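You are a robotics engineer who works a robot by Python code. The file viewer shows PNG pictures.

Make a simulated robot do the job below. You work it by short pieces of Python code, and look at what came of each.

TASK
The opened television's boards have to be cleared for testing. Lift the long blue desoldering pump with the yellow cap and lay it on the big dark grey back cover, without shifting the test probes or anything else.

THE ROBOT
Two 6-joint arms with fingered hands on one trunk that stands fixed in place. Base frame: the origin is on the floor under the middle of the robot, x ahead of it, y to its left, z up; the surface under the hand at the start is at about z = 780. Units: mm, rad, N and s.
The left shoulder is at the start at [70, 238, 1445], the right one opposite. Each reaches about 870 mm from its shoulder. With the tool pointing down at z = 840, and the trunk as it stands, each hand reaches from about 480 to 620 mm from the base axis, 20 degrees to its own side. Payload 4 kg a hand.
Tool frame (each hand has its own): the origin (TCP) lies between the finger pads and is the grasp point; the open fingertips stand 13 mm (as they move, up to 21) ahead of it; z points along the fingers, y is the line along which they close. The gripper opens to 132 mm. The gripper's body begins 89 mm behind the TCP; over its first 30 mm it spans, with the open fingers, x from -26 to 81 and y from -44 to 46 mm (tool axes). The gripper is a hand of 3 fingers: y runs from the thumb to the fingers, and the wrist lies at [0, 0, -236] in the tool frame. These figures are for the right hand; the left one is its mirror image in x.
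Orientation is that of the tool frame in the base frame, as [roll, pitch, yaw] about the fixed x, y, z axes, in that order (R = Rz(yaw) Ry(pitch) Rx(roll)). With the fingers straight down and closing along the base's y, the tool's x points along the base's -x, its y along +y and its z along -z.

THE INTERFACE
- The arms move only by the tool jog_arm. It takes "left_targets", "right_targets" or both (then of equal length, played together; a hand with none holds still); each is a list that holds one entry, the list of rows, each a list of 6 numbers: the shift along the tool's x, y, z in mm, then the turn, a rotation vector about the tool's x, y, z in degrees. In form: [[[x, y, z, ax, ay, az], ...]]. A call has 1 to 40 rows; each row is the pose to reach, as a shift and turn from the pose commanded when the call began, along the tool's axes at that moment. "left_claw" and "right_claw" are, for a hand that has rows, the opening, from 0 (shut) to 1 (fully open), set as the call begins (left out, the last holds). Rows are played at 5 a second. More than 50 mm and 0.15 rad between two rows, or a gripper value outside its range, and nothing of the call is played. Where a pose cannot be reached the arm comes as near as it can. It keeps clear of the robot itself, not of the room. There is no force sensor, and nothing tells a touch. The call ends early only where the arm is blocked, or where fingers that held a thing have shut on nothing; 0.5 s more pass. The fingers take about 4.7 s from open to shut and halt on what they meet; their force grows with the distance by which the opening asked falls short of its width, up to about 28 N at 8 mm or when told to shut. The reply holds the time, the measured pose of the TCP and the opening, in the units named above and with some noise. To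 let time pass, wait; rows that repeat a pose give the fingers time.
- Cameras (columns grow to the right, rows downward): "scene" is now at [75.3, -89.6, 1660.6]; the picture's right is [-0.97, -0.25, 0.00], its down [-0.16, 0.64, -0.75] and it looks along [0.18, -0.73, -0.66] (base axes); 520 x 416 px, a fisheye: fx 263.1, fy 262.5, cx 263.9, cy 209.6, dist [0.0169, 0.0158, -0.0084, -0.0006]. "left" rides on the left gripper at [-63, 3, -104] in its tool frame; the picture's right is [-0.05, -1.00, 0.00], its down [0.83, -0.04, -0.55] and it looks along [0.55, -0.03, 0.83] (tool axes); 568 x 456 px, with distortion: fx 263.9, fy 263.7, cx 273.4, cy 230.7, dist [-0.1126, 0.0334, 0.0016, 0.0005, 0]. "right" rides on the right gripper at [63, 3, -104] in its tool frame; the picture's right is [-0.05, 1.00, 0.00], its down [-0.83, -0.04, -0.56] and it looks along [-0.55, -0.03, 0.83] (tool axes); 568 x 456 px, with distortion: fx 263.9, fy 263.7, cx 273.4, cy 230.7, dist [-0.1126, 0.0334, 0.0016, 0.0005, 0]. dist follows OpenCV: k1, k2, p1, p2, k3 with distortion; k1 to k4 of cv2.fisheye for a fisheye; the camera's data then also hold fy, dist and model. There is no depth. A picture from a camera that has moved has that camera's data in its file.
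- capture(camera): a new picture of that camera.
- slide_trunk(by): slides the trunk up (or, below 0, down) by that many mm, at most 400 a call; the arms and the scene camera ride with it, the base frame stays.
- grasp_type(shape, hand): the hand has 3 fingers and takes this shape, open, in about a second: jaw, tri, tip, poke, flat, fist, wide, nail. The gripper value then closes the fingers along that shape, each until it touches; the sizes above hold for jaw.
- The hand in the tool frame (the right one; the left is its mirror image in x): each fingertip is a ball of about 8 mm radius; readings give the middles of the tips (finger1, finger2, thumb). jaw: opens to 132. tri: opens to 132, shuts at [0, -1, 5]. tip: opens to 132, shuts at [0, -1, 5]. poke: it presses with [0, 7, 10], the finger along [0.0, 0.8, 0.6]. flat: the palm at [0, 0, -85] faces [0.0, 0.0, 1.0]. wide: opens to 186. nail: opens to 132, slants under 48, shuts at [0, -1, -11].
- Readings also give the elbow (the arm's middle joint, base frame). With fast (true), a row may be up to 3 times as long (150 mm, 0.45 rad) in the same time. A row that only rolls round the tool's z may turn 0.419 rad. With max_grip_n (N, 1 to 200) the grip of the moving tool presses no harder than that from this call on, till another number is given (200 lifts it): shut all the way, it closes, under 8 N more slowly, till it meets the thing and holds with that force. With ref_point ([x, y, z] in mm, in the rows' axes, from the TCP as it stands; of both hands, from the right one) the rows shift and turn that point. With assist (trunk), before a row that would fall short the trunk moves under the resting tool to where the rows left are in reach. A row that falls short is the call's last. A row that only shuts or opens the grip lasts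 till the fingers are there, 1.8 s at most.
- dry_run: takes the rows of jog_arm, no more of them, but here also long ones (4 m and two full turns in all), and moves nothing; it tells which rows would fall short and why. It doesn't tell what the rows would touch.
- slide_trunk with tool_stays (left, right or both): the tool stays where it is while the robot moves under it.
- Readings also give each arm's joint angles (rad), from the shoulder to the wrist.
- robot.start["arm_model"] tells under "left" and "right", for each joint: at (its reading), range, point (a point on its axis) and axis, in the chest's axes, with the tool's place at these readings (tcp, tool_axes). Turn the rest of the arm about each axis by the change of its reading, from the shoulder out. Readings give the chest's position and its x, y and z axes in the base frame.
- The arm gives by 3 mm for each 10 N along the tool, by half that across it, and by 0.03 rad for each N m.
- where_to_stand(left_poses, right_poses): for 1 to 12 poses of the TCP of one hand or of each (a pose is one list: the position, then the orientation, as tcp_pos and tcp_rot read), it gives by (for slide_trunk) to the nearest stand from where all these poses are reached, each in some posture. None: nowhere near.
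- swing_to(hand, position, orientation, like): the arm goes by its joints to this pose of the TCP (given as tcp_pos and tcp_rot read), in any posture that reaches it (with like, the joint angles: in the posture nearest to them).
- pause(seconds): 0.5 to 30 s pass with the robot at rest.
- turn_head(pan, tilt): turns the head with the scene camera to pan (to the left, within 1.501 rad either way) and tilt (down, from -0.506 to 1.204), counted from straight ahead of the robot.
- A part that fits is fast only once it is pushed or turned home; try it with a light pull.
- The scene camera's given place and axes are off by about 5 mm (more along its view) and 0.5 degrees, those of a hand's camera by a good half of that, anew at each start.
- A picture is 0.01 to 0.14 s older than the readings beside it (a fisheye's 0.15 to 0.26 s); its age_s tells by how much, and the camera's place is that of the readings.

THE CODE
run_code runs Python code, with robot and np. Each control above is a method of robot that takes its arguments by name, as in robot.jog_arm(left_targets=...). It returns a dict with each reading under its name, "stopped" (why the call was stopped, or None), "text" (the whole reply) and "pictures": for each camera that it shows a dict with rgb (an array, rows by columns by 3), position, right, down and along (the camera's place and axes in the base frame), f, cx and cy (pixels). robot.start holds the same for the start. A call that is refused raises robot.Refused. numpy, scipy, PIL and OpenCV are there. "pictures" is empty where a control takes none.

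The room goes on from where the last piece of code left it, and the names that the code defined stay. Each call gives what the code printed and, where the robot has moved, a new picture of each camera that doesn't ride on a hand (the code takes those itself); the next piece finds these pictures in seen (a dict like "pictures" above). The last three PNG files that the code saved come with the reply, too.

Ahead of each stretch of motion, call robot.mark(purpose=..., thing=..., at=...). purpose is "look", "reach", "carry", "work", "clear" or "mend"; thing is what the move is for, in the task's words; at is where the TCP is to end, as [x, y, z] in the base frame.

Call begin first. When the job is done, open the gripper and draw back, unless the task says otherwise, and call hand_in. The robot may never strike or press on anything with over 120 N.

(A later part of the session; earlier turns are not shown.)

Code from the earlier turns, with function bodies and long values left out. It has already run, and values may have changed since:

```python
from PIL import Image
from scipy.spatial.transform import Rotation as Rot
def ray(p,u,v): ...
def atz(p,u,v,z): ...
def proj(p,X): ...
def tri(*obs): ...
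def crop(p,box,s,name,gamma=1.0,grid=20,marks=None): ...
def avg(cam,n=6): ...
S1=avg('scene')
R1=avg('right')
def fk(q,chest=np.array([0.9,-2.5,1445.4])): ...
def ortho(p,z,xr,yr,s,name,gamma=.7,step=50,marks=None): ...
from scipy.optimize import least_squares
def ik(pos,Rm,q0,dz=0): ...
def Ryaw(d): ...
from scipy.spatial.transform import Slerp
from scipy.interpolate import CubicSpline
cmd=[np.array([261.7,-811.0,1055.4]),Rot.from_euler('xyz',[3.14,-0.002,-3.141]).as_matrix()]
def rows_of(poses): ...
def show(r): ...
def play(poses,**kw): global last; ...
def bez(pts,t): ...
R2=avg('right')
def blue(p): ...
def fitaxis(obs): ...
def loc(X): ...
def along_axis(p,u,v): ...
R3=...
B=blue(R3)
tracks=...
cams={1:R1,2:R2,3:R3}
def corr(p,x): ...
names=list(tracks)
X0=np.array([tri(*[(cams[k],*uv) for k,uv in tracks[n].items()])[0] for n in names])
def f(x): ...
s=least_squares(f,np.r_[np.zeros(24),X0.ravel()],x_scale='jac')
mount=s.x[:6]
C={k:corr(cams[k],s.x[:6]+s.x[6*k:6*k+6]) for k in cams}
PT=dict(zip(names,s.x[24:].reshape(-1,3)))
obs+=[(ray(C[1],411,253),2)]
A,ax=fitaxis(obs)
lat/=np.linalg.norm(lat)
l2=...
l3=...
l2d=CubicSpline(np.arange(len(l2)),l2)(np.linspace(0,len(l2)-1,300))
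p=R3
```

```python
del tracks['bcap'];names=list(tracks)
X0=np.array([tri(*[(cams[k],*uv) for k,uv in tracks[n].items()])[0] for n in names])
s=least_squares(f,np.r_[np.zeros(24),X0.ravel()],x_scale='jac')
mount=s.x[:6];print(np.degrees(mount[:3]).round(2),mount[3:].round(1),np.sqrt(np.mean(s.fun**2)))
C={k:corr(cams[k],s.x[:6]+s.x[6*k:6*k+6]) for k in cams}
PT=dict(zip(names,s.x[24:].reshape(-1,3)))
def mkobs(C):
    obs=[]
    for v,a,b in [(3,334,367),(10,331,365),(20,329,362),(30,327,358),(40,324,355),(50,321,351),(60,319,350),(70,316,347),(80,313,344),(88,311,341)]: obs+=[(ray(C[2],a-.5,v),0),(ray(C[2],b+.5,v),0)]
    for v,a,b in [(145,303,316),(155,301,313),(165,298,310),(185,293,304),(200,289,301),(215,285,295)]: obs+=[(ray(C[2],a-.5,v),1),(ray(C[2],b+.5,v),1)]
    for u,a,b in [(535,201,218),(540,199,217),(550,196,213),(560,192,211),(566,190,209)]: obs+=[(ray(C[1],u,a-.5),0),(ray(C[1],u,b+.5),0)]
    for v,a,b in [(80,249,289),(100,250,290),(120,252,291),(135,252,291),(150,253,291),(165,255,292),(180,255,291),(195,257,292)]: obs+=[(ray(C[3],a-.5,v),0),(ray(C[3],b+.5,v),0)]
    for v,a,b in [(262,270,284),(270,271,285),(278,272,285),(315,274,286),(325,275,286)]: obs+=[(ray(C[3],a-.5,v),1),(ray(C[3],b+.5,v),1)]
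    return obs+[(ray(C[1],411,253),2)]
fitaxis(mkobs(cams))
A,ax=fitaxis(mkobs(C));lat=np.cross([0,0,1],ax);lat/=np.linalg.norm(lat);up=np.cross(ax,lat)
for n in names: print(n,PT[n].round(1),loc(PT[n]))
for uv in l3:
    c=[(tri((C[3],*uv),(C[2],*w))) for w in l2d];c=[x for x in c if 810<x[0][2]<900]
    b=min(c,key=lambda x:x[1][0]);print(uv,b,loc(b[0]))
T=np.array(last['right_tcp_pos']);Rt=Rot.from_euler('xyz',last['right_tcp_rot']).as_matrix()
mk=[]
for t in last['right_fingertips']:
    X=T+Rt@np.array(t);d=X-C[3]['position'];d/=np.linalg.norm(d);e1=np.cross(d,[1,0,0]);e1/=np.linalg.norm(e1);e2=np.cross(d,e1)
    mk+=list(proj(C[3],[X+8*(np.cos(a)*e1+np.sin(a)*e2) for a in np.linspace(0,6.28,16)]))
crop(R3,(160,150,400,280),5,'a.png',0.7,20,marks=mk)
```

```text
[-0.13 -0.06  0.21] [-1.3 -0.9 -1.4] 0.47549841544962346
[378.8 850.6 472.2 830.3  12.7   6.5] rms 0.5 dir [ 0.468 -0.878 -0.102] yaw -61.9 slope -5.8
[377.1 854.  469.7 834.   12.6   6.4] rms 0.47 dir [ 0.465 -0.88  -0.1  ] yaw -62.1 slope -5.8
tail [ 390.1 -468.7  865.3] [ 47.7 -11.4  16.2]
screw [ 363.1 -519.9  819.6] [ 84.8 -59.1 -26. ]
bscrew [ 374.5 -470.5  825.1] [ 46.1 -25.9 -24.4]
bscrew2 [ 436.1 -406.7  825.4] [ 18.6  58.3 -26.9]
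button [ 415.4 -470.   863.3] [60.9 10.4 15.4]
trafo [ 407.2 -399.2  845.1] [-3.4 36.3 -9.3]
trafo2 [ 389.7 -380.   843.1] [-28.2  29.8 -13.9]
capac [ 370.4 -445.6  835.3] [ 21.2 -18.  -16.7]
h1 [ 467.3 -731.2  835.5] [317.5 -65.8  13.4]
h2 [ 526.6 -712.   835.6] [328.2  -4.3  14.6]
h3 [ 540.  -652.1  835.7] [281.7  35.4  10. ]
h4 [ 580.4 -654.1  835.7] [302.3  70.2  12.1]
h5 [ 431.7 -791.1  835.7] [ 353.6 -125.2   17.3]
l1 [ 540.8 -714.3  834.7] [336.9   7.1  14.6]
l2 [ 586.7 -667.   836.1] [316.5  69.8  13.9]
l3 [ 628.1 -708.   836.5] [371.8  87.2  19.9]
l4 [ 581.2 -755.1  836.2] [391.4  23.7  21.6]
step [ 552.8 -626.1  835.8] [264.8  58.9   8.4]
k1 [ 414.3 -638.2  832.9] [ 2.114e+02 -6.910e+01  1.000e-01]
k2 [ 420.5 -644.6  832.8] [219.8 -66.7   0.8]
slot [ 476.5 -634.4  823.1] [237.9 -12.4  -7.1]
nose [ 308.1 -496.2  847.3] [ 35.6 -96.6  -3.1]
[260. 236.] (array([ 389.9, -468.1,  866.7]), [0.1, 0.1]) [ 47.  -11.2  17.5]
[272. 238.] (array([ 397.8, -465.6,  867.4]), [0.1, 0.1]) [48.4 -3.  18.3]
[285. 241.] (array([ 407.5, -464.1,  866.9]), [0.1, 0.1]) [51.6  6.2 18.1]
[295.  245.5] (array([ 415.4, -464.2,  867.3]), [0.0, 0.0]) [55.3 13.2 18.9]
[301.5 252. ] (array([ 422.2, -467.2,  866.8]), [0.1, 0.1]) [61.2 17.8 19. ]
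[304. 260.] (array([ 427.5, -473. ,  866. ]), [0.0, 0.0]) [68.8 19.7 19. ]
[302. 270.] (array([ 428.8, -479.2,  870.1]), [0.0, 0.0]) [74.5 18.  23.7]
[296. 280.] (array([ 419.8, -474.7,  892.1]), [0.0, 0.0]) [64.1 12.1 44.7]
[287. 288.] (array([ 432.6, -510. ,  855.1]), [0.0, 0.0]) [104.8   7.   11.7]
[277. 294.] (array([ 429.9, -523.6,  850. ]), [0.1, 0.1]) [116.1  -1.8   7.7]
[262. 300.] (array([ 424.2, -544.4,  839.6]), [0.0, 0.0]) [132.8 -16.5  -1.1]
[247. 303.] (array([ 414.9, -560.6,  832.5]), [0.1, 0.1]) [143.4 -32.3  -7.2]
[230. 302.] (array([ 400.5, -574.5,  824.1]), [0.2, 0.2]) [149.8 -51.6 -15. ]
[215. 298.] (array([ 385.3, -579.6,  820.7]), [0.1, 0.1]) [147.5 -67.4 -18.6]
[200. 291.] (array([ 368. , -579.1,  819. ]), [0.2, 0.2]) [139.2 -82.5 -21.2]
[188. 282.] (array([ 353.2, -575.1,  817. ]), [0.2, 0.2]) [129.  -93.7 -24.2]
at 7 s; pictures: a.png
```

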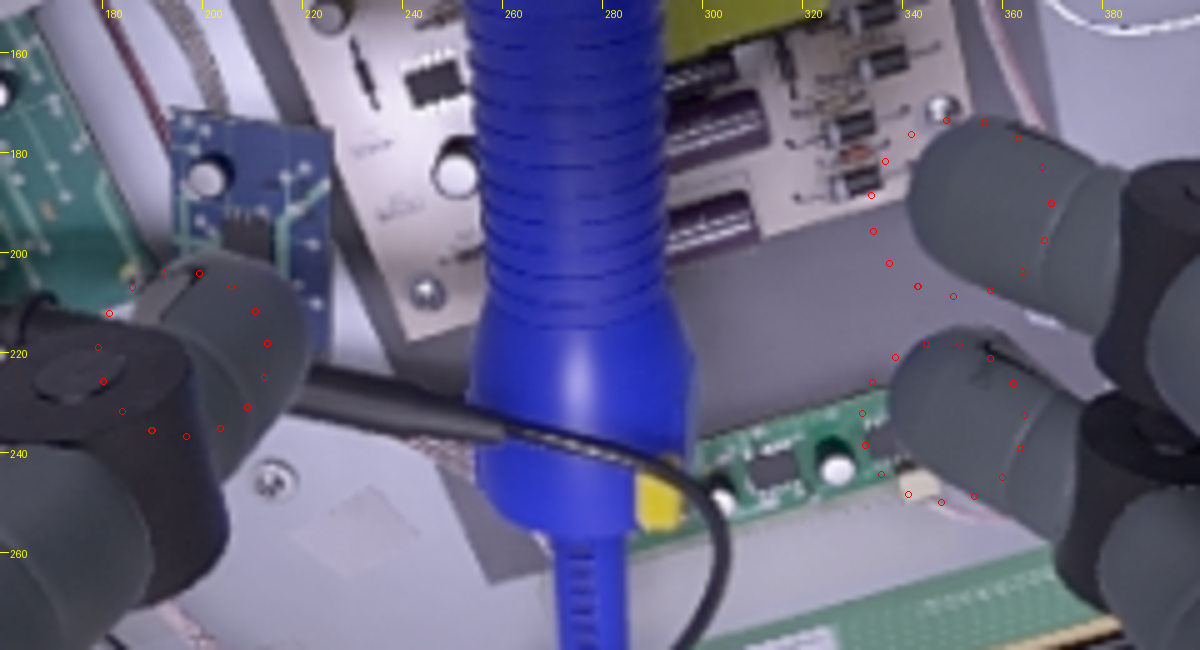

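```python
Tt=np.mean([robot.capture(camera='right').get('right_tcp_pos',T) for _ in range(5)],0);print(Tt,T)
tipsX=[Tt+Rt@np.array(t) for t in [[11.8,35.9,4.4],[-11.8,35.9,4.4],[0,-37.9,3.9]]]
tipuv=np.array([(359.5,190.5),(354,231.5),(203.5,217)])
def f2(x):
    c=corr(R3,x[:6]);return np.r_[f(x),((proj(c,tipsX)-tipuv)/1.5).ravel()]
s=least_squares(f2,s.x,x_scale='jac')
mount=s.x[:6];print(np.degrees(mount[:3]).round(2),mount[3:].round(1),np.sqrt(np.mean(s.fun**2)),s.fun[-6:].round(1))
C={k:corr(cams[k],s.x[:6]+s.x[6*k:6*k+6]) for k in cams}
PT=dict(zip(names,s.x[24:].reshape(-1,3)))
A,ax=fitaxis(mkobs(C));lat=np.cross([0,0,1],ax);lat/=np.linalg.norm(lat);up=np.cross(ax,lat)
for n in names: print(n,PT[n].round(1),loc(PT[n]))
print('tcp',loc(Tt),'cmd',loc(cmd[0]))
print('collar',along_axis(C[3],275,213))
```

```text
[ 383.6 -431.   919. ] [ 383.6 -431.   919. ]
[-0.08  0.15 -0.14] [-5.2  0.6 -1.9] 0.510993370289866 [-0.2 -0.8 -0.5  0.3 -0.2  0.8]
[373.  855.2 467.2 835.1  12.6   6.4] rms 0.47 dir [ 0.471 -0.876 -0.101] yaw -61.7 slope -5.8
tail [ 387.7 -471.2  866.2] [ 50.7 -11.4  16.2]
screw [ 361.1 -522.6  820.5] [ 87.8 -59.1 -26. ]
bscrew [ 372.2 -473.1  826. ] [ 49.  -25.9 -24.4]
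bscrew2 [ 433.3 -408.8  826.3] [ 21.5  58.4 -26.9]
button [ 413.1 -472.4  864.2] [63.9 10.4 15.5]
trafo [ 404.4 -401.5  846. ] [-0.5 36.3 -9.3]
trafo2 [ 386.7 -382.4  843.9] [-25.4  29.8 -13.9]
capac [ 367.8 -448.2  836.2] [ 24.2 -18.  -16.7]
h1 [ 466.8 -733.2  836.3] [320.5 -65.8  13.4]
h2 [ 526.  -713.5  836.5] [331.2  -4.3  14.7]
h3 [ 538.9 -653.6  836.5] [284.7  35.4  10.1]
h4 [ 579.4 -655.3  836.5] [305.3  70.2  12.1]
h5 [ 431.7 -793.3  836.6] [ 356.6 -125.2   17.4]
l1 [ 540.2 -715.7  835.6] [339.9   7.1  14.7]
l2 [ 585.7 -668.1  836.9] [319.5  69.8  13.9]
l3 [ 627.5 -708.8  837.2] [374.8  87.2  19.9]
l4 [ 580.9 -756.2  837. ] [394.4  23.7  21.6]
step [ 551.6 -627.4  836.6] [267.8  59.    8.4]
k1 [ 413.2 -640.6  833.7] [ 2.144e+02 -6.920e+01  1.000e-01]
k2 [ 419.4 -646.9  833.6] [222.8 -66.7   0.9]
slot [ 475.4 -636.3  823.9] [240.9 -12.4  -7. ]
nose [ 305.9 -499.3  848.3] [ 38.5 -96.7  -3.1]
tcp [ 8.2  4.1 64.9] cmd [ 9.3  5.4 64.8]
collar 41.7
at 7 s; pictures: none, as the robot has not moved
```

```python
Rg=np.stack([-ax,lat,-up],1)
G=A+19*ax+1.7*lat+4*up
sl=Slerp([0,1],Rot.from_matrix([cmd[1],Rg]))
ps=[(bez([cmd[0],G+35*up,G],t),sl(t).as_matrix()) for t in (0.2,0.42,0.62,0.78,0.9,0.97,1)]
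robot.mark(purpose="reach",thing="blue desoldering pump",at=G.tolist())
play(ps,right_claw=0.35);print(G)
R4=avg('right');C[4]=corr(R4,mount)
print('tcp',loc(last['right_tcp_pos']))
mk=proj(C[4],[A+s_*ax+l*lat for s_ in (-30,-10,7,19,31) for l in (-12.6,12.6)]+[PT['tail'],PT['button'],PT['trafo'],PT['nose'],PT['bscrew2'],PT['h3']])
crop(R4,(0,0,568,456),2,'a.png',0.7,50,marks=mk)
```

```text
{'time': 8.2, 'stopped': None, 'right_tcp_pos': [381.6, -433.8, 858.3], 'right_tcp_rot': [3.14, -0.1, 2.066], 'right_width': 45.5, 'right_fingertips': [[12.8, 31.1, 5.1], [-12.0, 30.7, 4.6], [0.9, -32.1, 4.0]], 'right_joint angles': [-0.049, 0.578, 0.0, 1.417, 0.672, -1.449, -0.593], 'right_elbow': [88.2, -412.7, 1177.1], 'chest position': [3.3, -0.4, 1444.5]}
[ 383.69347021 -436.196875    857.28938577]
tcp [15.8  1.   4.7]
at 8 s; pictures: scene, a.png
```

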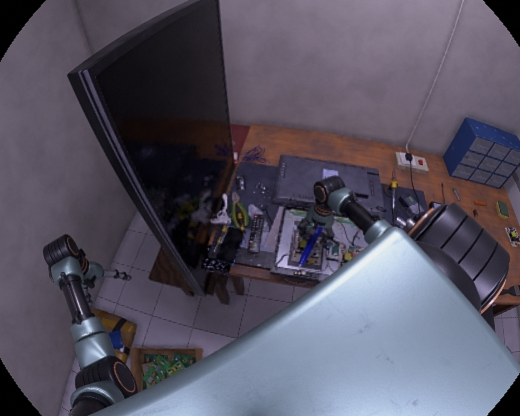

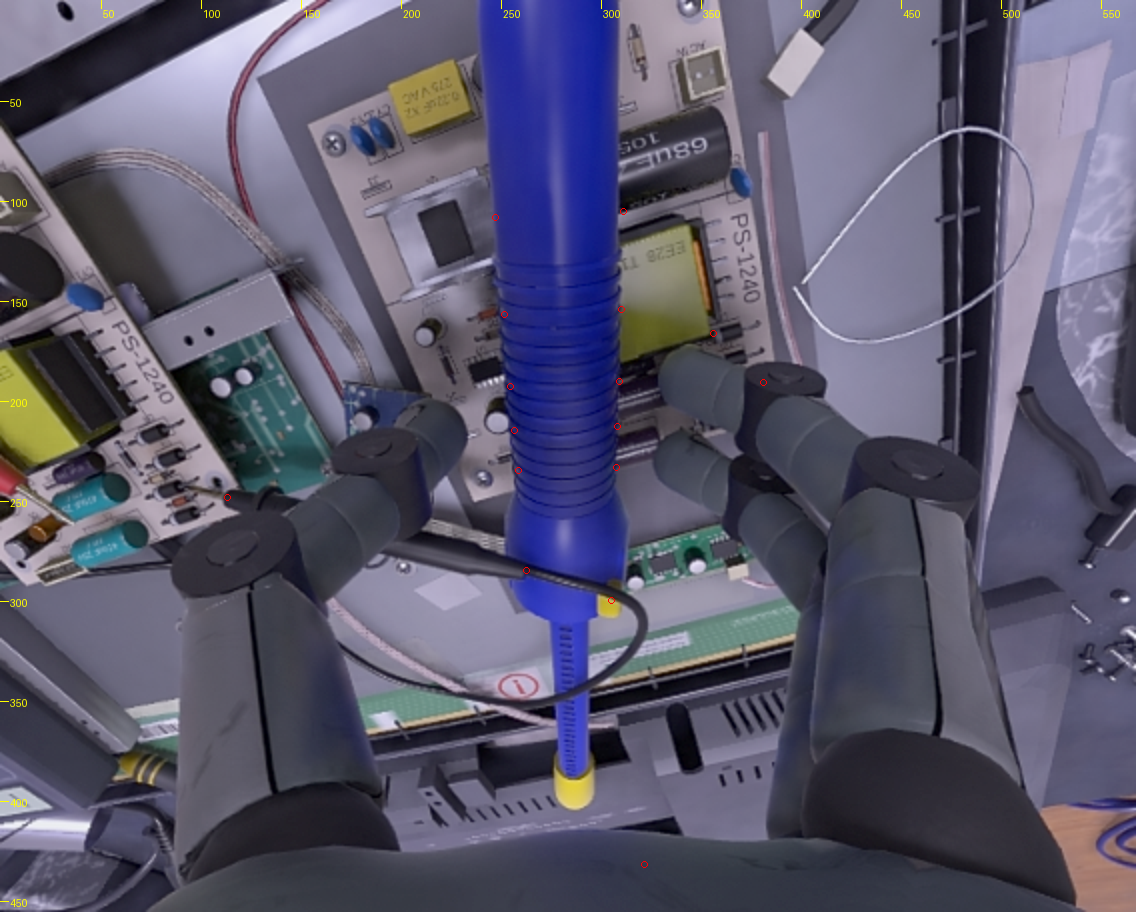

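```python
robot.mark(purpose="reach",thing="blue desoldering pump",at=G.tolist())
play([(G,Rg)],right_claw=0.0,max_grip_n=16)
R5=avg('right');C[5]=corr(R5,mount)
print('tcp',loc(last['right_tcp_pos']));print(last['text'][-400:])
mk=proj(C[5],[A+s_*ax+l*lat for s_ in (-30,-10,7,19,31) for l in (-12.6,12.6)]+[PT['tail'],PT['button'],PT['trafo'],PT['nose'],PT['bscrew2'],PT['h3']])
crop(R5,(0,0,568,456),2,'a.png',0.7,50,marks=mk)
```

```text
{'time': 10.5, 'stopped': None, 'right_tcp_pos': [381.4, -435.0, 859.6], 'right_tcp_rot': [3.14, -0.098, 2.066], 'right_width': 19.6, 'right_fingertips': [[11.4, 18.6, 4.8], [-12.2, 18.1, 5.5], [-0.6, -16.9, 4.2]], 'right_joint angles': [-0.045, 0.576, 0.0, 1.415, 0.668, -1.449, -0.593], 'right_elbow': [88.2, -412.1, 1173.0], 'chest position': [3.3, -0.6, 1444.5]}
tcp [16.6  0.2  6.1]
12.2, 18.1, 5.5], [-0.6, -16.9, 4.2]]
right_joint angles: [-0.045, 0.576, 0.0, 1.415, 0.668, -1.449, -0.593]
right_elbow: [88.2, -412.1, 1173.0]
right joints allow a turn about the tool's z of: [3.491, -2.269]
trunk travel left (down, up): [-891.0, 49.0]
chest position: [3.3, -0.6, 1444.5]
chest axes: [[1.0, 0.0, -0.0022], [0.0, 1.0, 0.0008], [0.0022, -0.0008, 1.0]]
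head pan, tilt: [-0.599, 0.951]
at 11 s; pictures: scene, a.png
```

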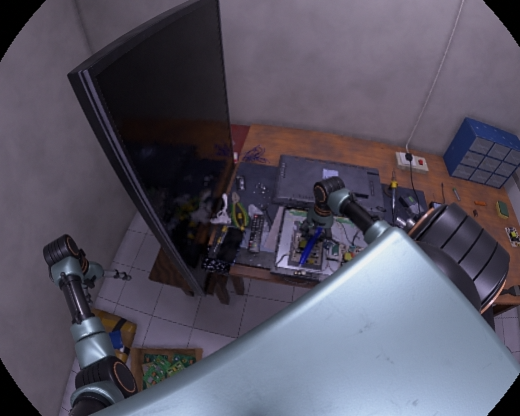

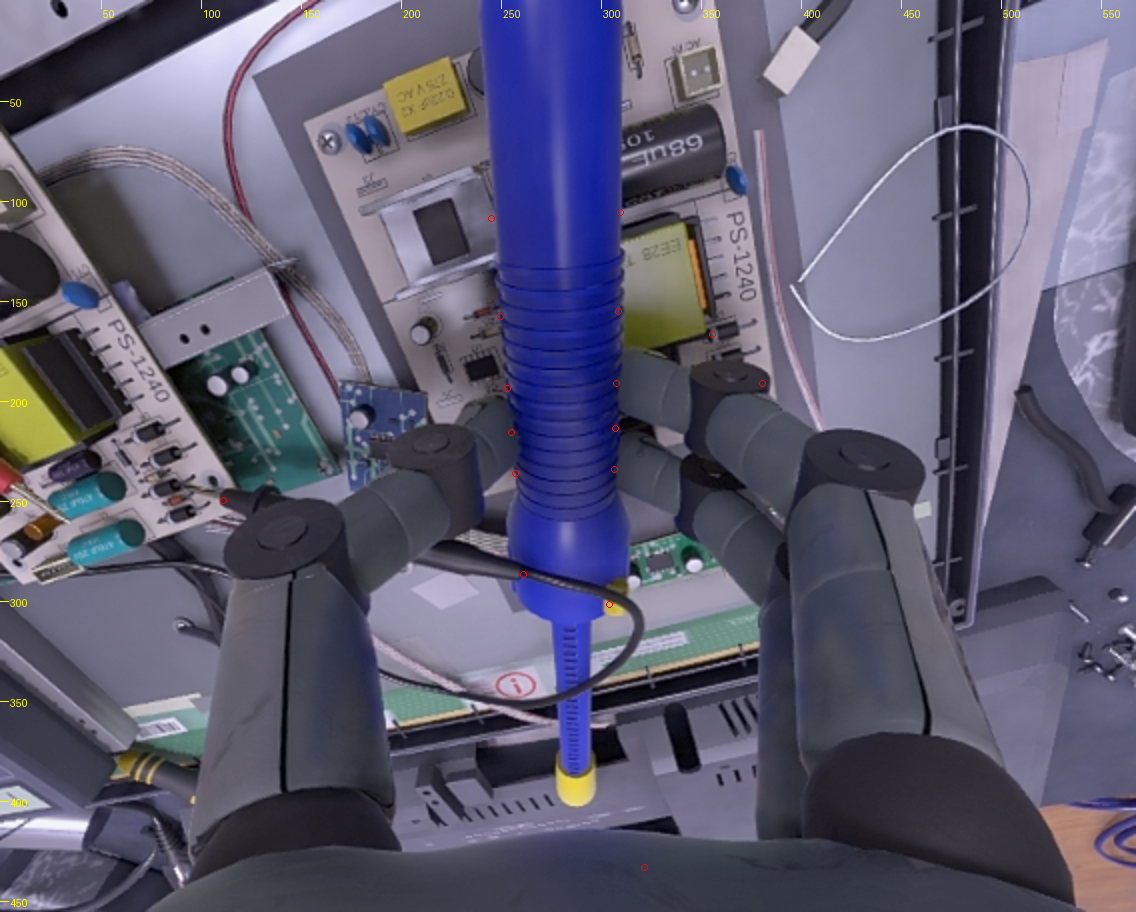

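```python
def edges(p,v,u0=225,u1=335,th=0.42):
    row=blue(p)[v-1:v+2].mean(0);ii=np.where(row[u0:u1]>th)[0]+u0;a,b=ii.min(),ii.max()
    return a-(row[a]-th)/(row[a]-row[a-1]), b+(row[b]-th)/(row[b]-row[b+1])
for p in (R4,R5):
    print([(v,round(edges(p,v)[1]-edges(p,v)[0],1),round(np.mean(edges(p,v)),1)) for v in (10,40,70,100,120,265,320,330,360,370)])
crop(R4,(200,150,380,420),4,'a.png',0.6,20);crop(R5,(200,150,380,420),4,'b.png',0.6,20)
a=Image.open('a.png');b=Image.open('b.png');c=Image.new('RGB',(a.width*2,a.height));c.paste(a,(0,0));c.paste(b,(a.width,0));c.save('c.png')
import os;os.remove('a.png');os.remove('b.png')
```

```text
[(10, np.float64(70.1), np.float64(273.4)), (40, np.float64(66.8), np.float64(274.5)), (70, np.float64(65.0), np.float64(276.2)), (100, np.float64(62.4), np.float64(277.4)), (120, np.float64(59.7), np.float64(277.7)), (265, np.float64(59.5), np.float64(283.2)), (320, np.float64(18.9), np.float64(284.3)), (330, np.float64(17.7), np.float64(284.7)), (360, np.float64(15.8), np.float64(285.7)), (370, np.float64(17.8), np.float64(286.3))]
[(10, np.float64(70.7), np.float64(274.9)), (40, np.float64(68.0), np.float64(276.0)), (70, np.float64(65.7), np.float64(277.5)), (100, np.float64(64.2), np.float64(279.1)), (120, np.float64(60.0), np.float64(278.8)), (265, np.float64(59.4), np.float64(284.1)), (320, np.float64(19.0), np.float64(285.4)), (330, np.float64(17.8), np.float64(285.7)), (360, np.float64(15.6), np.float64(286.8)), (370, np.float64(17.9), np.float64(287.2))]
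at 11 s; pictures: c.png
```

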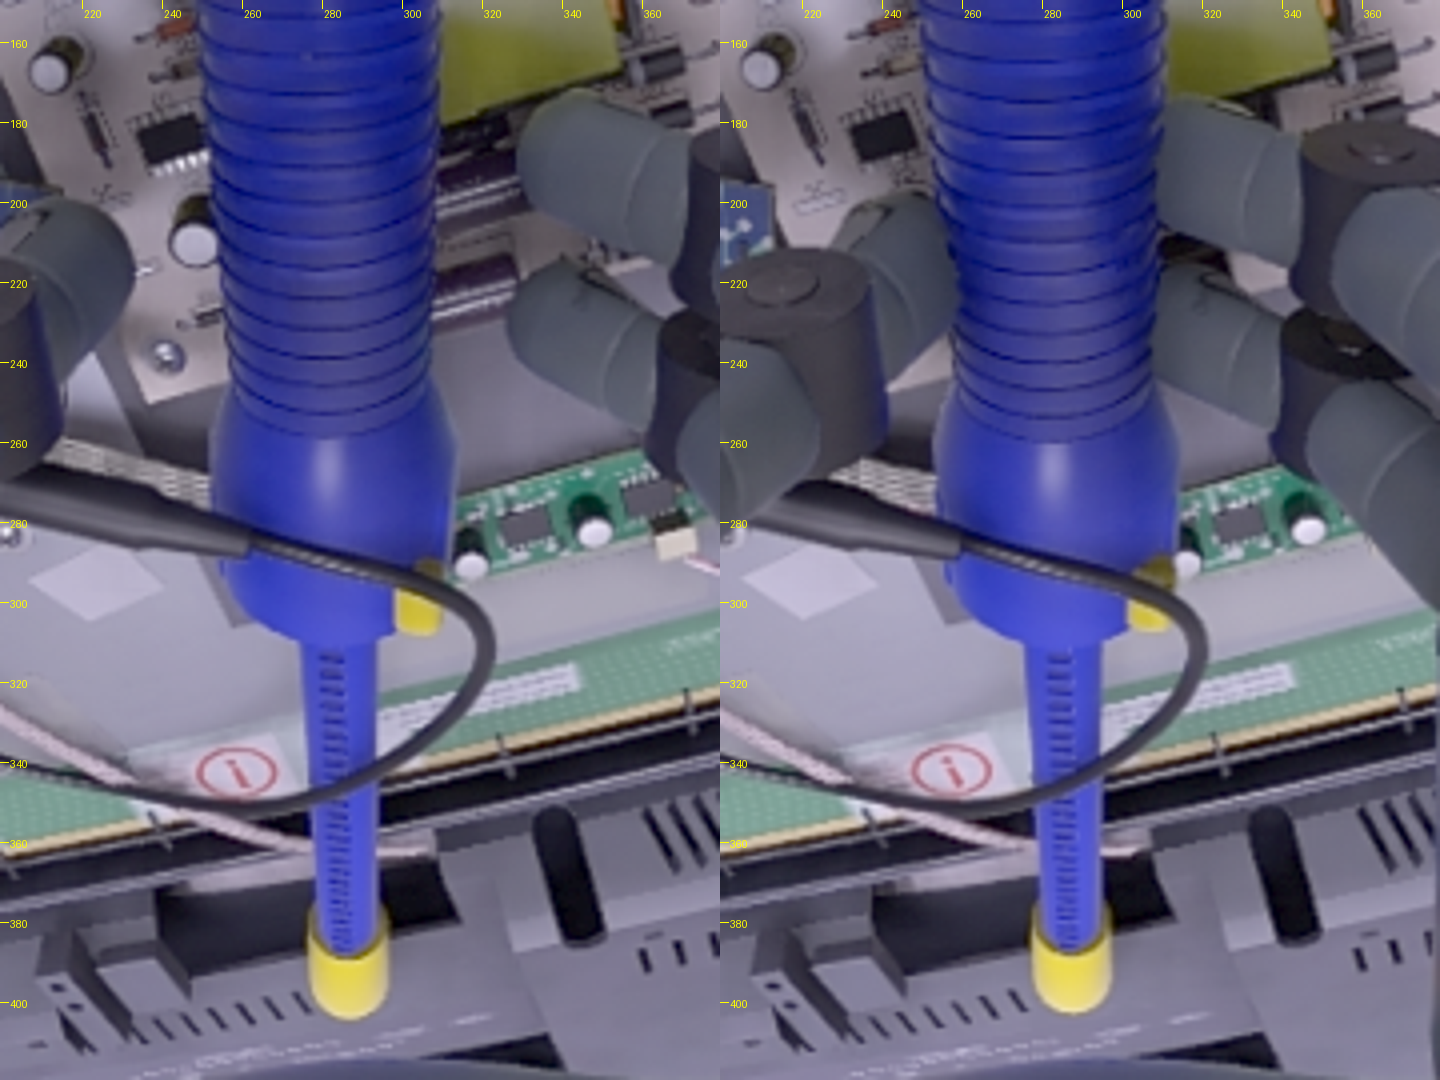

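```python
Z=np.array([0,0,1.])
ps=[(G+l*lat+h*Z,Rg) for l,h in [(1,1.5),(3,3),(5.5,4),(8,4.7),(11,5.3),(14,5.9),(17,6.5),(20,7.2),(23,8)]]
robot.mark(purpose="carry",thing="blue desoldering pump",at=ps[-1][0].tolist())
play(ps)
R6=avg('right');C[6]=corr(R6,mount)
print('tcp',loc(last['right_tcp_pos']))
mk=proj(C[6],[PT['tail'],PT['button'],PT['trafo'],PT['nose'],PT['bscrew2'],PT['h3']])
crop(R6,(0,0,568,456),2,'a.png',0.7,50,marks=mk)
S2=avg('scene');crop(S2,(270,180,370,280),9,'b.png',0.7,10)
```

```text
{'time': 12.7, 'stopped': None, 'right_tcp_pos': [403.1, -423.8, 867.3], 'right_tcp_rot': [-3.14, -0.101, 2.066], 'right_width': 19.6, 'right_fingertips': [[11.4, 18.6, 4.8], [-12.2, 18.1, 5.5], [-0.6, -16.9, 4.2]], 'right_joint angles': [0.017, 0.536, 0.0, 1.396, 0.623, -1.492, -0.592], 'right_elbow': [105.7, -399.6, 1170.0], 'chest position': [3.5, -0.6, 1444.5]}
tcp [16.3 24.7 13.8]
at 13 s; pictures: scene, a.png, b.png
```

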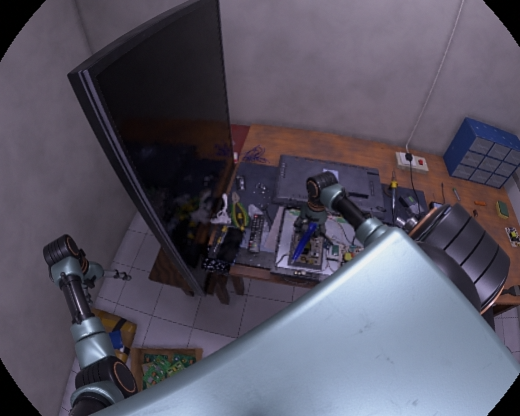

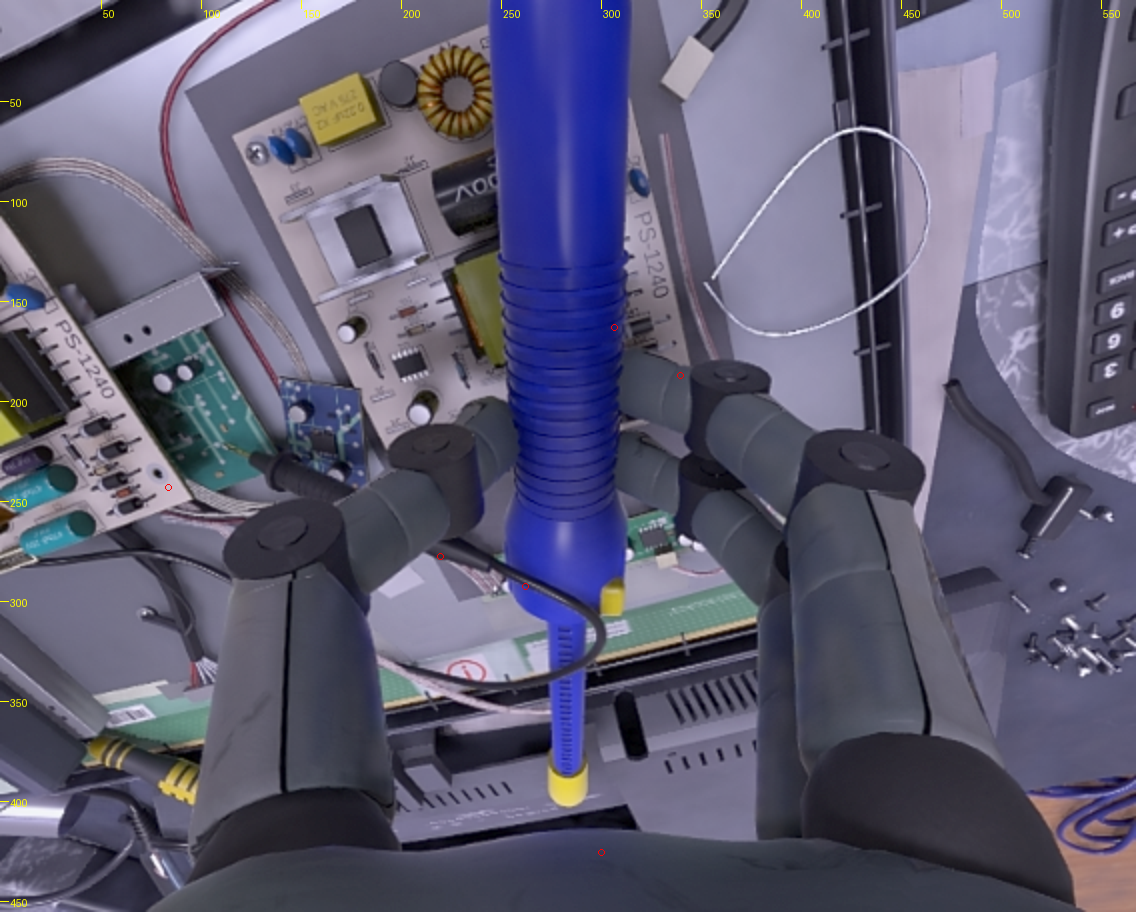

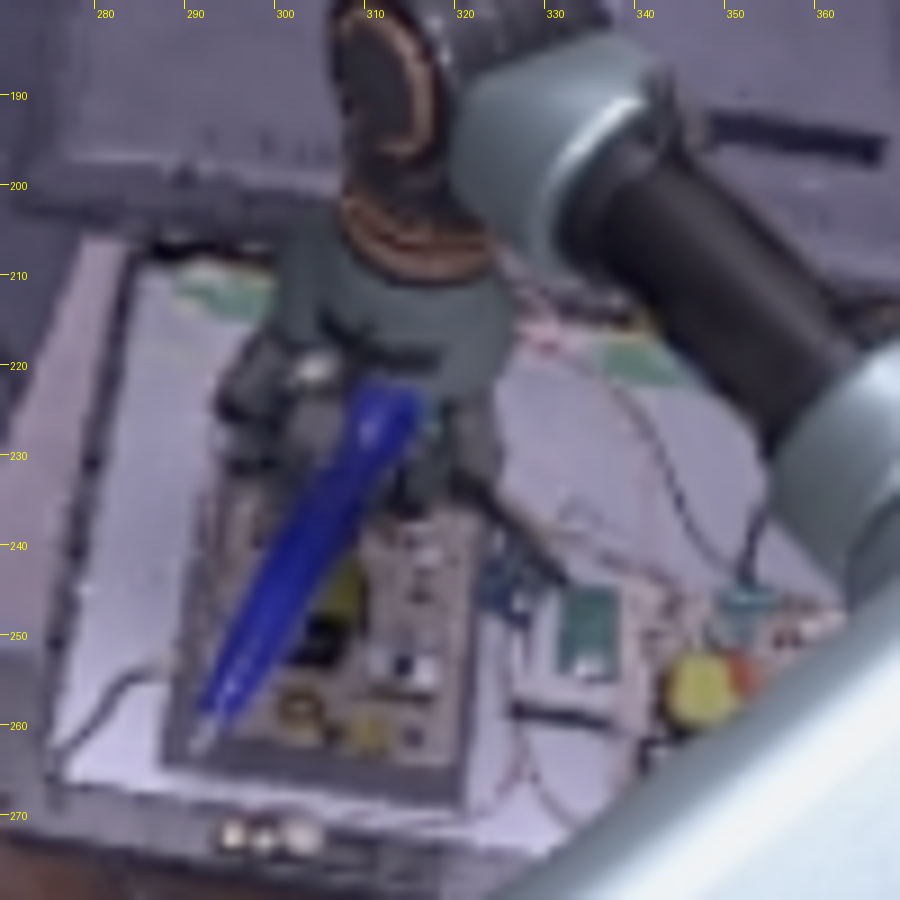

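```python
crop(R6,(90,190,330,370),5,'a.png',0.55,20)
crop(R6,(90,200,190,270),10,'b.png',0.55,10)
crop(S2,(305,215,355,265),18,'c.png',0.7,5)
```

```text
at 13 s; pictures: a.png, b.png, c.png
```

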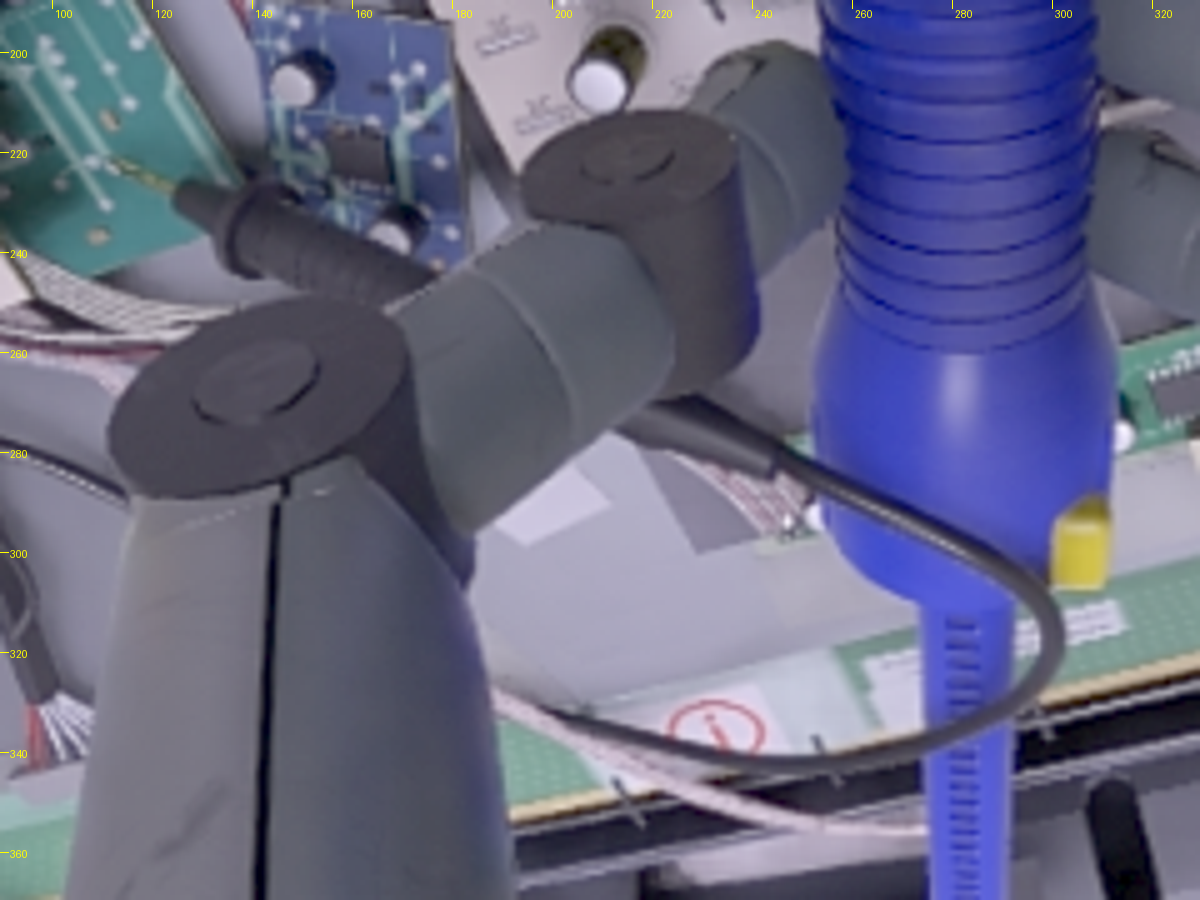

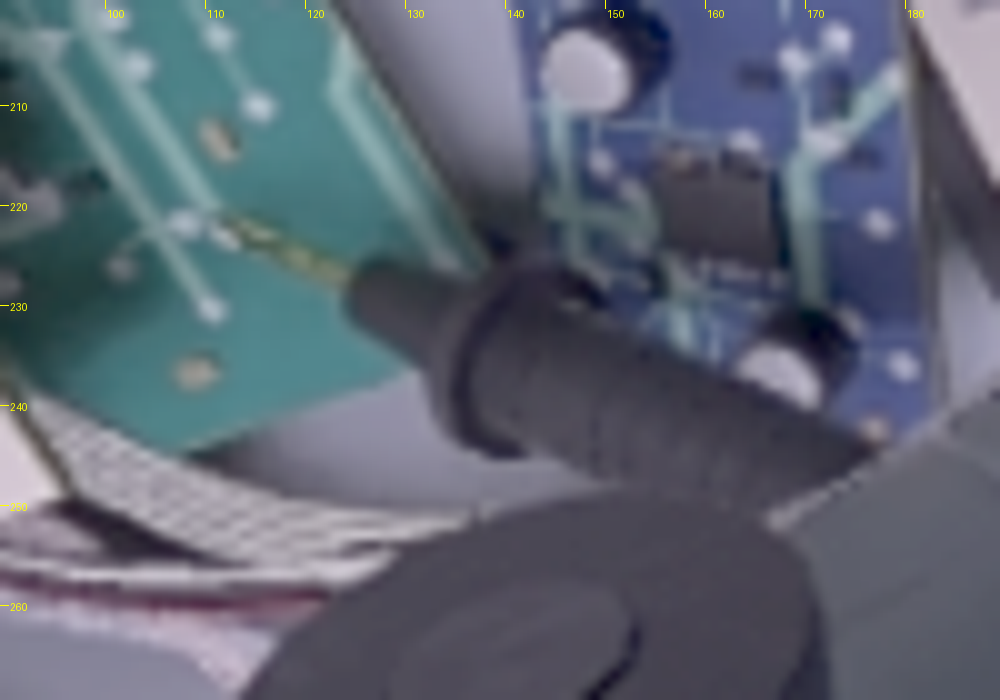

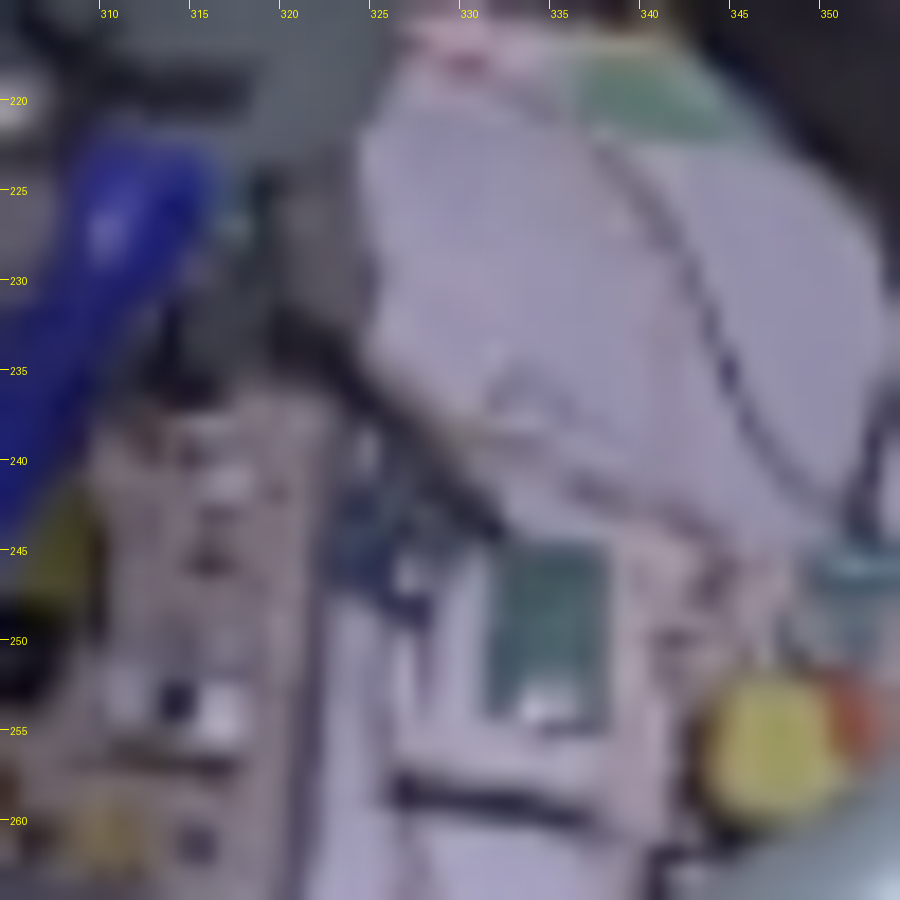

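```python
tip0=tri((C[2],200,66.5),(C[1],519.5,145),(C[3],135,209))[0];guard0=tri((C[2],229,77),(C[1],520.5,165))[0]
nose0,tail0=PT['nose'],PT['tail']
print(tip0,nose0,guard0,tail0,[np.linalg.norm(tail0-x).round(1) for x in (tip0,nose0,guard0)])
print('green board',tri((C[6],109,236.8),(C[3],185,204)))
d0=(tail0-tip0);L=np.linalg.norm(d0);d0/=L
for zt in (822,825,828,832):
    tp=atz(C[6],111,221.5,zt);o,d=ray(C[6],244,281.5)
    b=(o-tp)@d;c=(o-tp)@(o-tp)-L*L
    for t in (-b-np.sqrt(b*b-c),):
        tl=o+t*d;d1=(tl-tp)/L
        print(zt,'tip',tp.round(1),loc(tp),'tail',tl.round(1),loc(tl),'mid shift',((tp+tl-tip0-tail0)/2).round(1),'turn',np.degrees(np.arccos(d0@d1)).round(1), proj(S2,[tp+16*d1,tp+60*d1]).round(1).tolist())
print(loc(tip0),loc(tail0),proj(S1,[nose0,guard0,tail0]).round(1))
```

```text
[ 292.2 -503.9  844.6] [ 305.87904629 -499.25651533  848.277644  ] [ 317.2 -494.9  849.9] [ 387.70195069 -471.24424351  866.24215663] [np.float64(103.2), np.float64(88.3), np.float64(76.1)]
green board (array([ 332.4, -465.8,  875.1]), [1.0, 1.0])
822 tip [ 308.1 -496.4  822. ] [ 39.7 -93.4 -29.4] tail [ 402.1 -474.1  858.5] [60.7 -0.1  9.4] mid shift [ 15.1   2.3 -15.2] turn 10.1 [[335.2, 245.2], [326.9, 236.4]]
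825 tip [ 309.4 -494.2  825. ] [ 38.  -91.2 -26.5] tail [ 400.4 -467.9  866.2] [53.8  1.4 16.5] mid shift [14.9  6.5 -9.8] turn 11.7 [[334.7, 245.0], [326.4, 236.4]]
828 tip [ 310.7 -491.9  828. ] [ 36.4 -88.9 -23.7] tail [ 398.9 -462.5  873. ] [47.6  2.6 22.7] mid shift [14.9 10.4 -4.9] turn 13.7 [[334.3, 244.7], [325.9, 236.3]]
832 tip [ 312.5 -488.9  832. ] [ 34.2 -86.  -19.9] tail [ 397.1 -456.   881.2] [40.2  4.1 30.2] mid shift [14.8 15.1  1.2] turn 16.5 [[333.6, 244.4], [325.3, 236.2]]
[  36.5 -110.9   -7. ] [ 50.7 -11.4  16.2] [[340.8 245. ]
 [337.9 243.1]
 [320.9 229.9]]
at 13 s; pictures: none, as the robot has not moved
```

```python
def at_s(p,u,v,s_):
    o,d=ray(p,u,v);t=(s_-(o-A)@ax)/(d@ax);return loc(o+t*d)
for s_ in (76,80):
    print(s_,'R2',[at_s(C[2],*uv,s_)[1:].tolist() for uv in [(297.3,127),(302,131),(306,135.5),(312,136.5),(320,137),(324,136.5)]])
    print(s_,'R1',[at_s(C[1],*uv,s_)[1:].tolist() for uv in [(494.5,209),(494,213),(495,219),(499,213),(503,218),(506,225),(506.5,230),(502,230)]])
def line2(p,u,v):
    o,d=ray(p,u,v);o2=loc(o)[1:];d2=np.array([d@lat,d@up]);d2/=np.linalg.norm(d2);n=o2-(o2@d2)*d2;return n.round(1),np.linalg.norm(n).round(1)
print('R2 left',line2(C[2],297.3,126),line2(C[2],299.5,113),'right',line2(C[2],338.5,108))
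print('R1 far',line2(C[1],503,205.5),line2(C[1],496,208.5),'crease',line2(C[1],507,211.5),'top',line2(C[1],520,227))
print('R3 left',line2(C[3],254,240),line2(C[3],253.5,228),'right',line2(C[3],297.5,225))
print('R4 left',line2(C[4],253.8,290),line2(C[4],251.5,265),'right',line2(C[4],313,263))
crop(R1,(485,195,535,240),20,'a.png',0.5,5)
for rollv in (0,20,30,40):
    Rr=Rot.from_rotvec(-ax*np.radians(-rollv)).as_matrix()@Rg
    print(rollv,(Rr[:,2]@lat).round(2),ik(cmd[0],Rr,last['right_joint angles']))
```

```text
76 R2 [[-14.2, -16.1], [-10.0, -6.3], [-6.9, 4.8], [-0.9, 4.1], [7.5, 0.6], [12.1, -3.5]]
76 R1 [[-26.0, -2.7], [-16.2, -5.4], [-4.7, -4.5], [-26.2, 8.5], [-23.4, 17.6], [-14.6, 23.6], [-5.0, 23.8], [4.7, 12.1]]
80 R2 [[-12.4, -29.5], [-8.0, -19.2], [-4.8, -7.5], [1.5, -8.3], [10.3, -11.9], [15.2, -16.3]]
80 R1 [[-34.0, 5.8], [-24.4, 3.2], [-13.3, 4.1], [-34.2, 16.7], [-31.5, 25.6], [-22.9, 31.4], [-13.6, 31.7], [-4.1, 20.2]]
R2 left (array([-16.3,  -2.1]), np.float64(16.4)) (array([-17.2,  -2.2]), np.float64(17.3)) right (array([15.3,  4. ]), np.float64(15.8))
R1 far (array([-15.5, -14.6]), np.float64(21.3)) (array([-15. , -14.2]), np.float64(20.7)) crease (array([-7.8, -7.7]), np.float64(11.0)) top (array([11. , 12.1]), np.float64(16.3))
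R3 left (array([-17.7,   2.1]), np.float64(17.8)) (array([-17.1,   2. ]), np.float64(17.3)) right (array([16.3,  1.3]), np.float64(16.4))
R4 left (array([-18.2,   2.8]), np.float64(18.5)) (array([-17.8,   2.7]), np.float64(18.0)) right (array([15.7,  2.5]), np.float64(15.9))
0 -0.0 (array([ 0.04104109,  0.5227104 ,  0.        ,  1.35785567,  0.61318525,
       -1.48700453, -0.60995208]), np.float64(5.416077508045126e-13))
20 0.34 (array([-0.19580354,  0.68343424,  0.        ,  1.45133351,  1.01264772,
       -1.05861142, -0.67629863]), np.float64(2.0258970271905634e-11))
30 0.5 (array([-0.28769948,  0.72526996,  0.        ,  1.43302035,  1.24959792,
       -0.84431648, -0.83222527]), np.float64(3.572605090525064e-13))
40 0.64 (array([-0.34409178,  0.72951224,  0.        ,  1.37117252,  1.56989732,
       -0.69238777, -1.12313083]), np.float64(3.738529606020404e-13))
at 13 s; pictures: a.png
```

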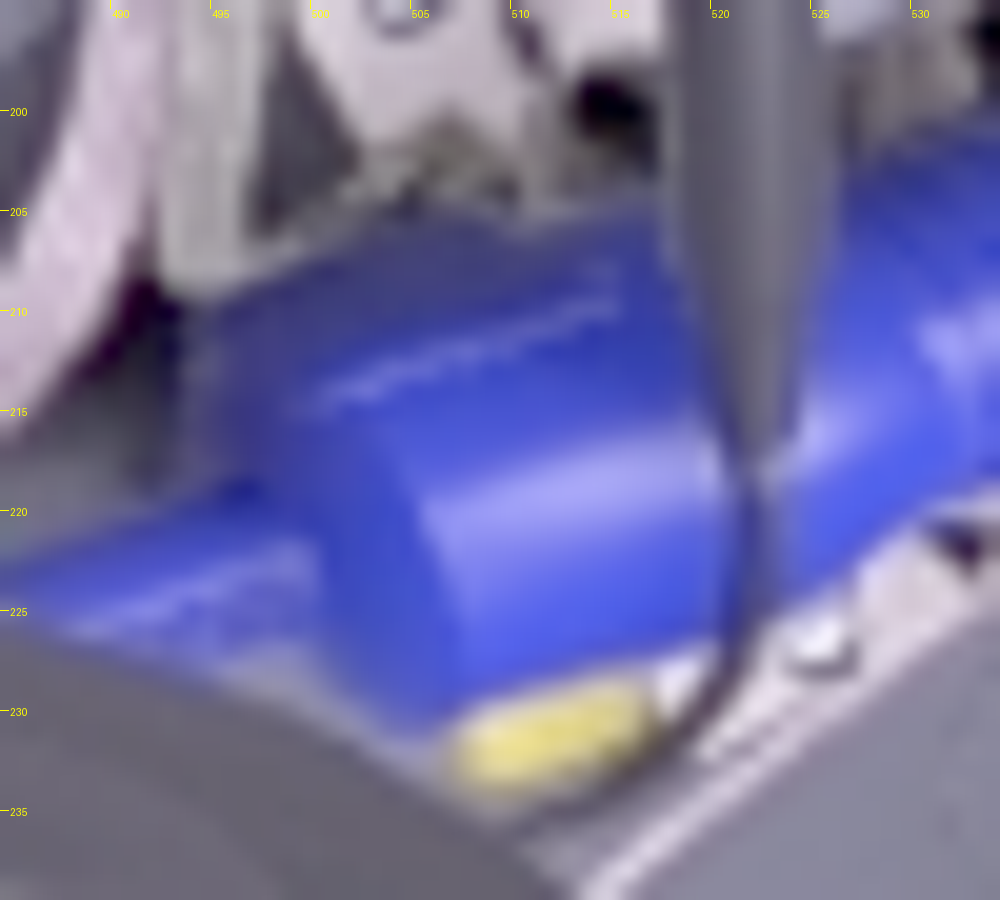

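```python
Pax=cmd[0]+Rg@np.array([0,0,5.5])
def rolled(P_,deg,R_=None):
    R_=Rg if R_ is None else R_
    Rr=R_@Rot.from_euler('x',-deg,degrees=True).as_matrix()
    return (P_-Rr@np.array([0,0,5.5]),Rr)
ps=[rolled(Pax,a) for a in (2,5,9,13,17,21,25,28,30)]
assert ps[-1][1][:,2]@lat>0.45
d=robot.dry_run(right_targets=[rows_of(ps)]);print(d['text'])
if 'every row is in reach' in d['text']:
    robot.mark(purpose="carry",thing="blue desoldering pump",at=ps[-1][0].tolist())
    play(ps)
    R7=avg('right');C[7]=corr(R7,mount)
    print('tcp',loc(last['right_tcp_pos']))
    mk=proj(C[7],[PT['tail'],tip0,PT['nose'],PT['bscrew2'],PT['h3']])
    crop(R7,(0,0,568,456),2,'a.png',0.7,50,marks=mk)
    S3=avg('scene');crop(S3,(270,180,370,280),9,'b.png',0.7,10)
```

```text
every row is in reach
right fingertips at the last pose, as now bent (base frame): [[411.0, -407.0, 871.0], [422.0, -428.0, 869.0], [389.0, -430.0, 854.0]]
{'time': 15.3, 'stopped': None, 'right_tcp_pos': [401.0, -426.8, 865.1], 'right_tcp_rot': [2.618, -0.097, 2.07], 'right_width': 19.6, 'right_fingertips': [[11.4, 18.6, 4.8], [-12.2, 18.1, 5.5], [0.2, -18.3, 4.1]], 'right_joint angles': [-0.323, 0.749, 0.0, 1.466, 1.262, -0.822, -0.82], 'right_elbow': [24.9, -455.9, 1212.2], 'chest position': [3.2, -0.8, 1444.5]}
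tcp [18.1 21.4 11.8]
at 15 s; pictures: scene, a.png, b.png
```

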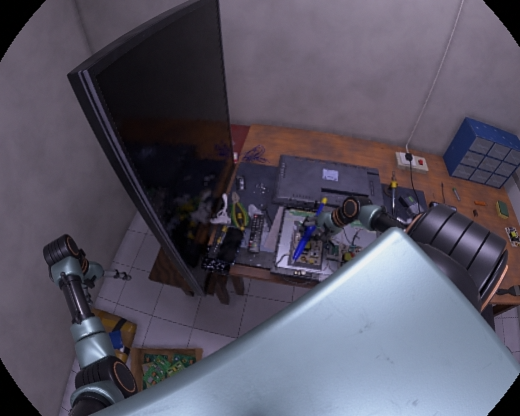

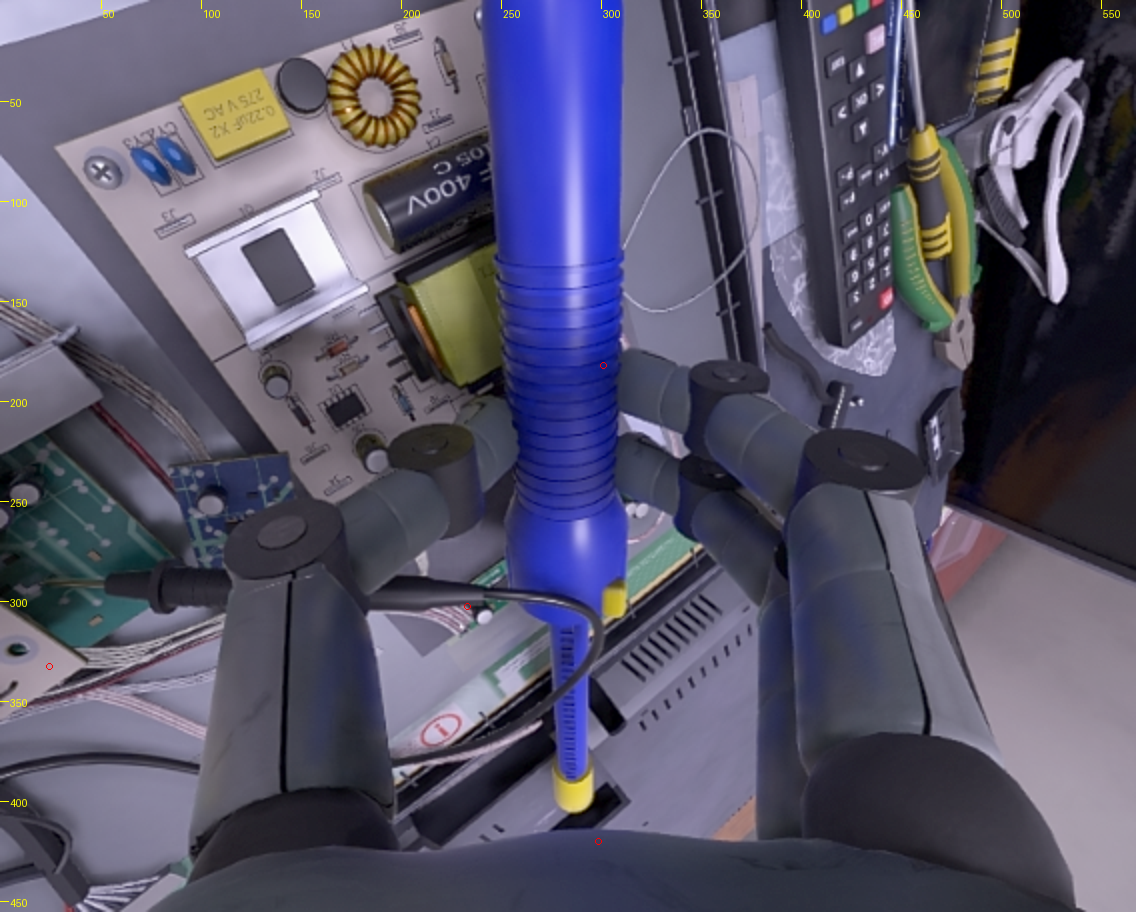

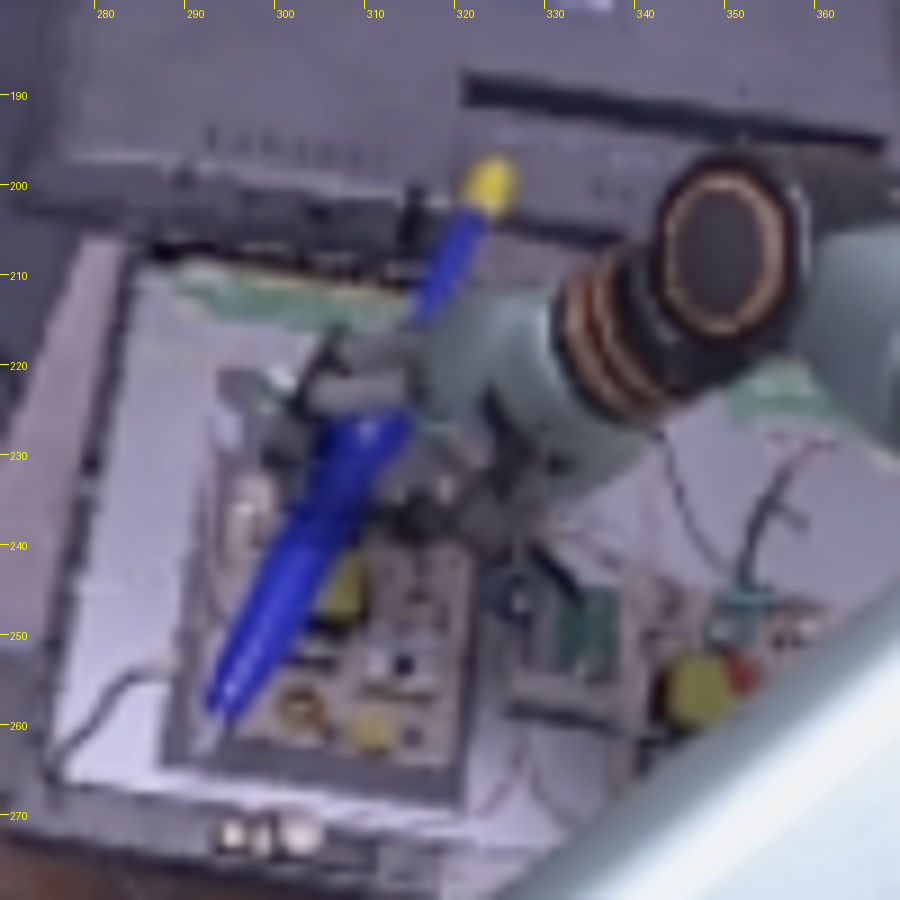

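```python
crop(R7,(0,250,130,340),8,'a.png',0.55,10)
crop(R7,(180,260,340,420),6,'b.png',0.55,10)
```

```text
at 15 s; pictures: a.png, b.png
```

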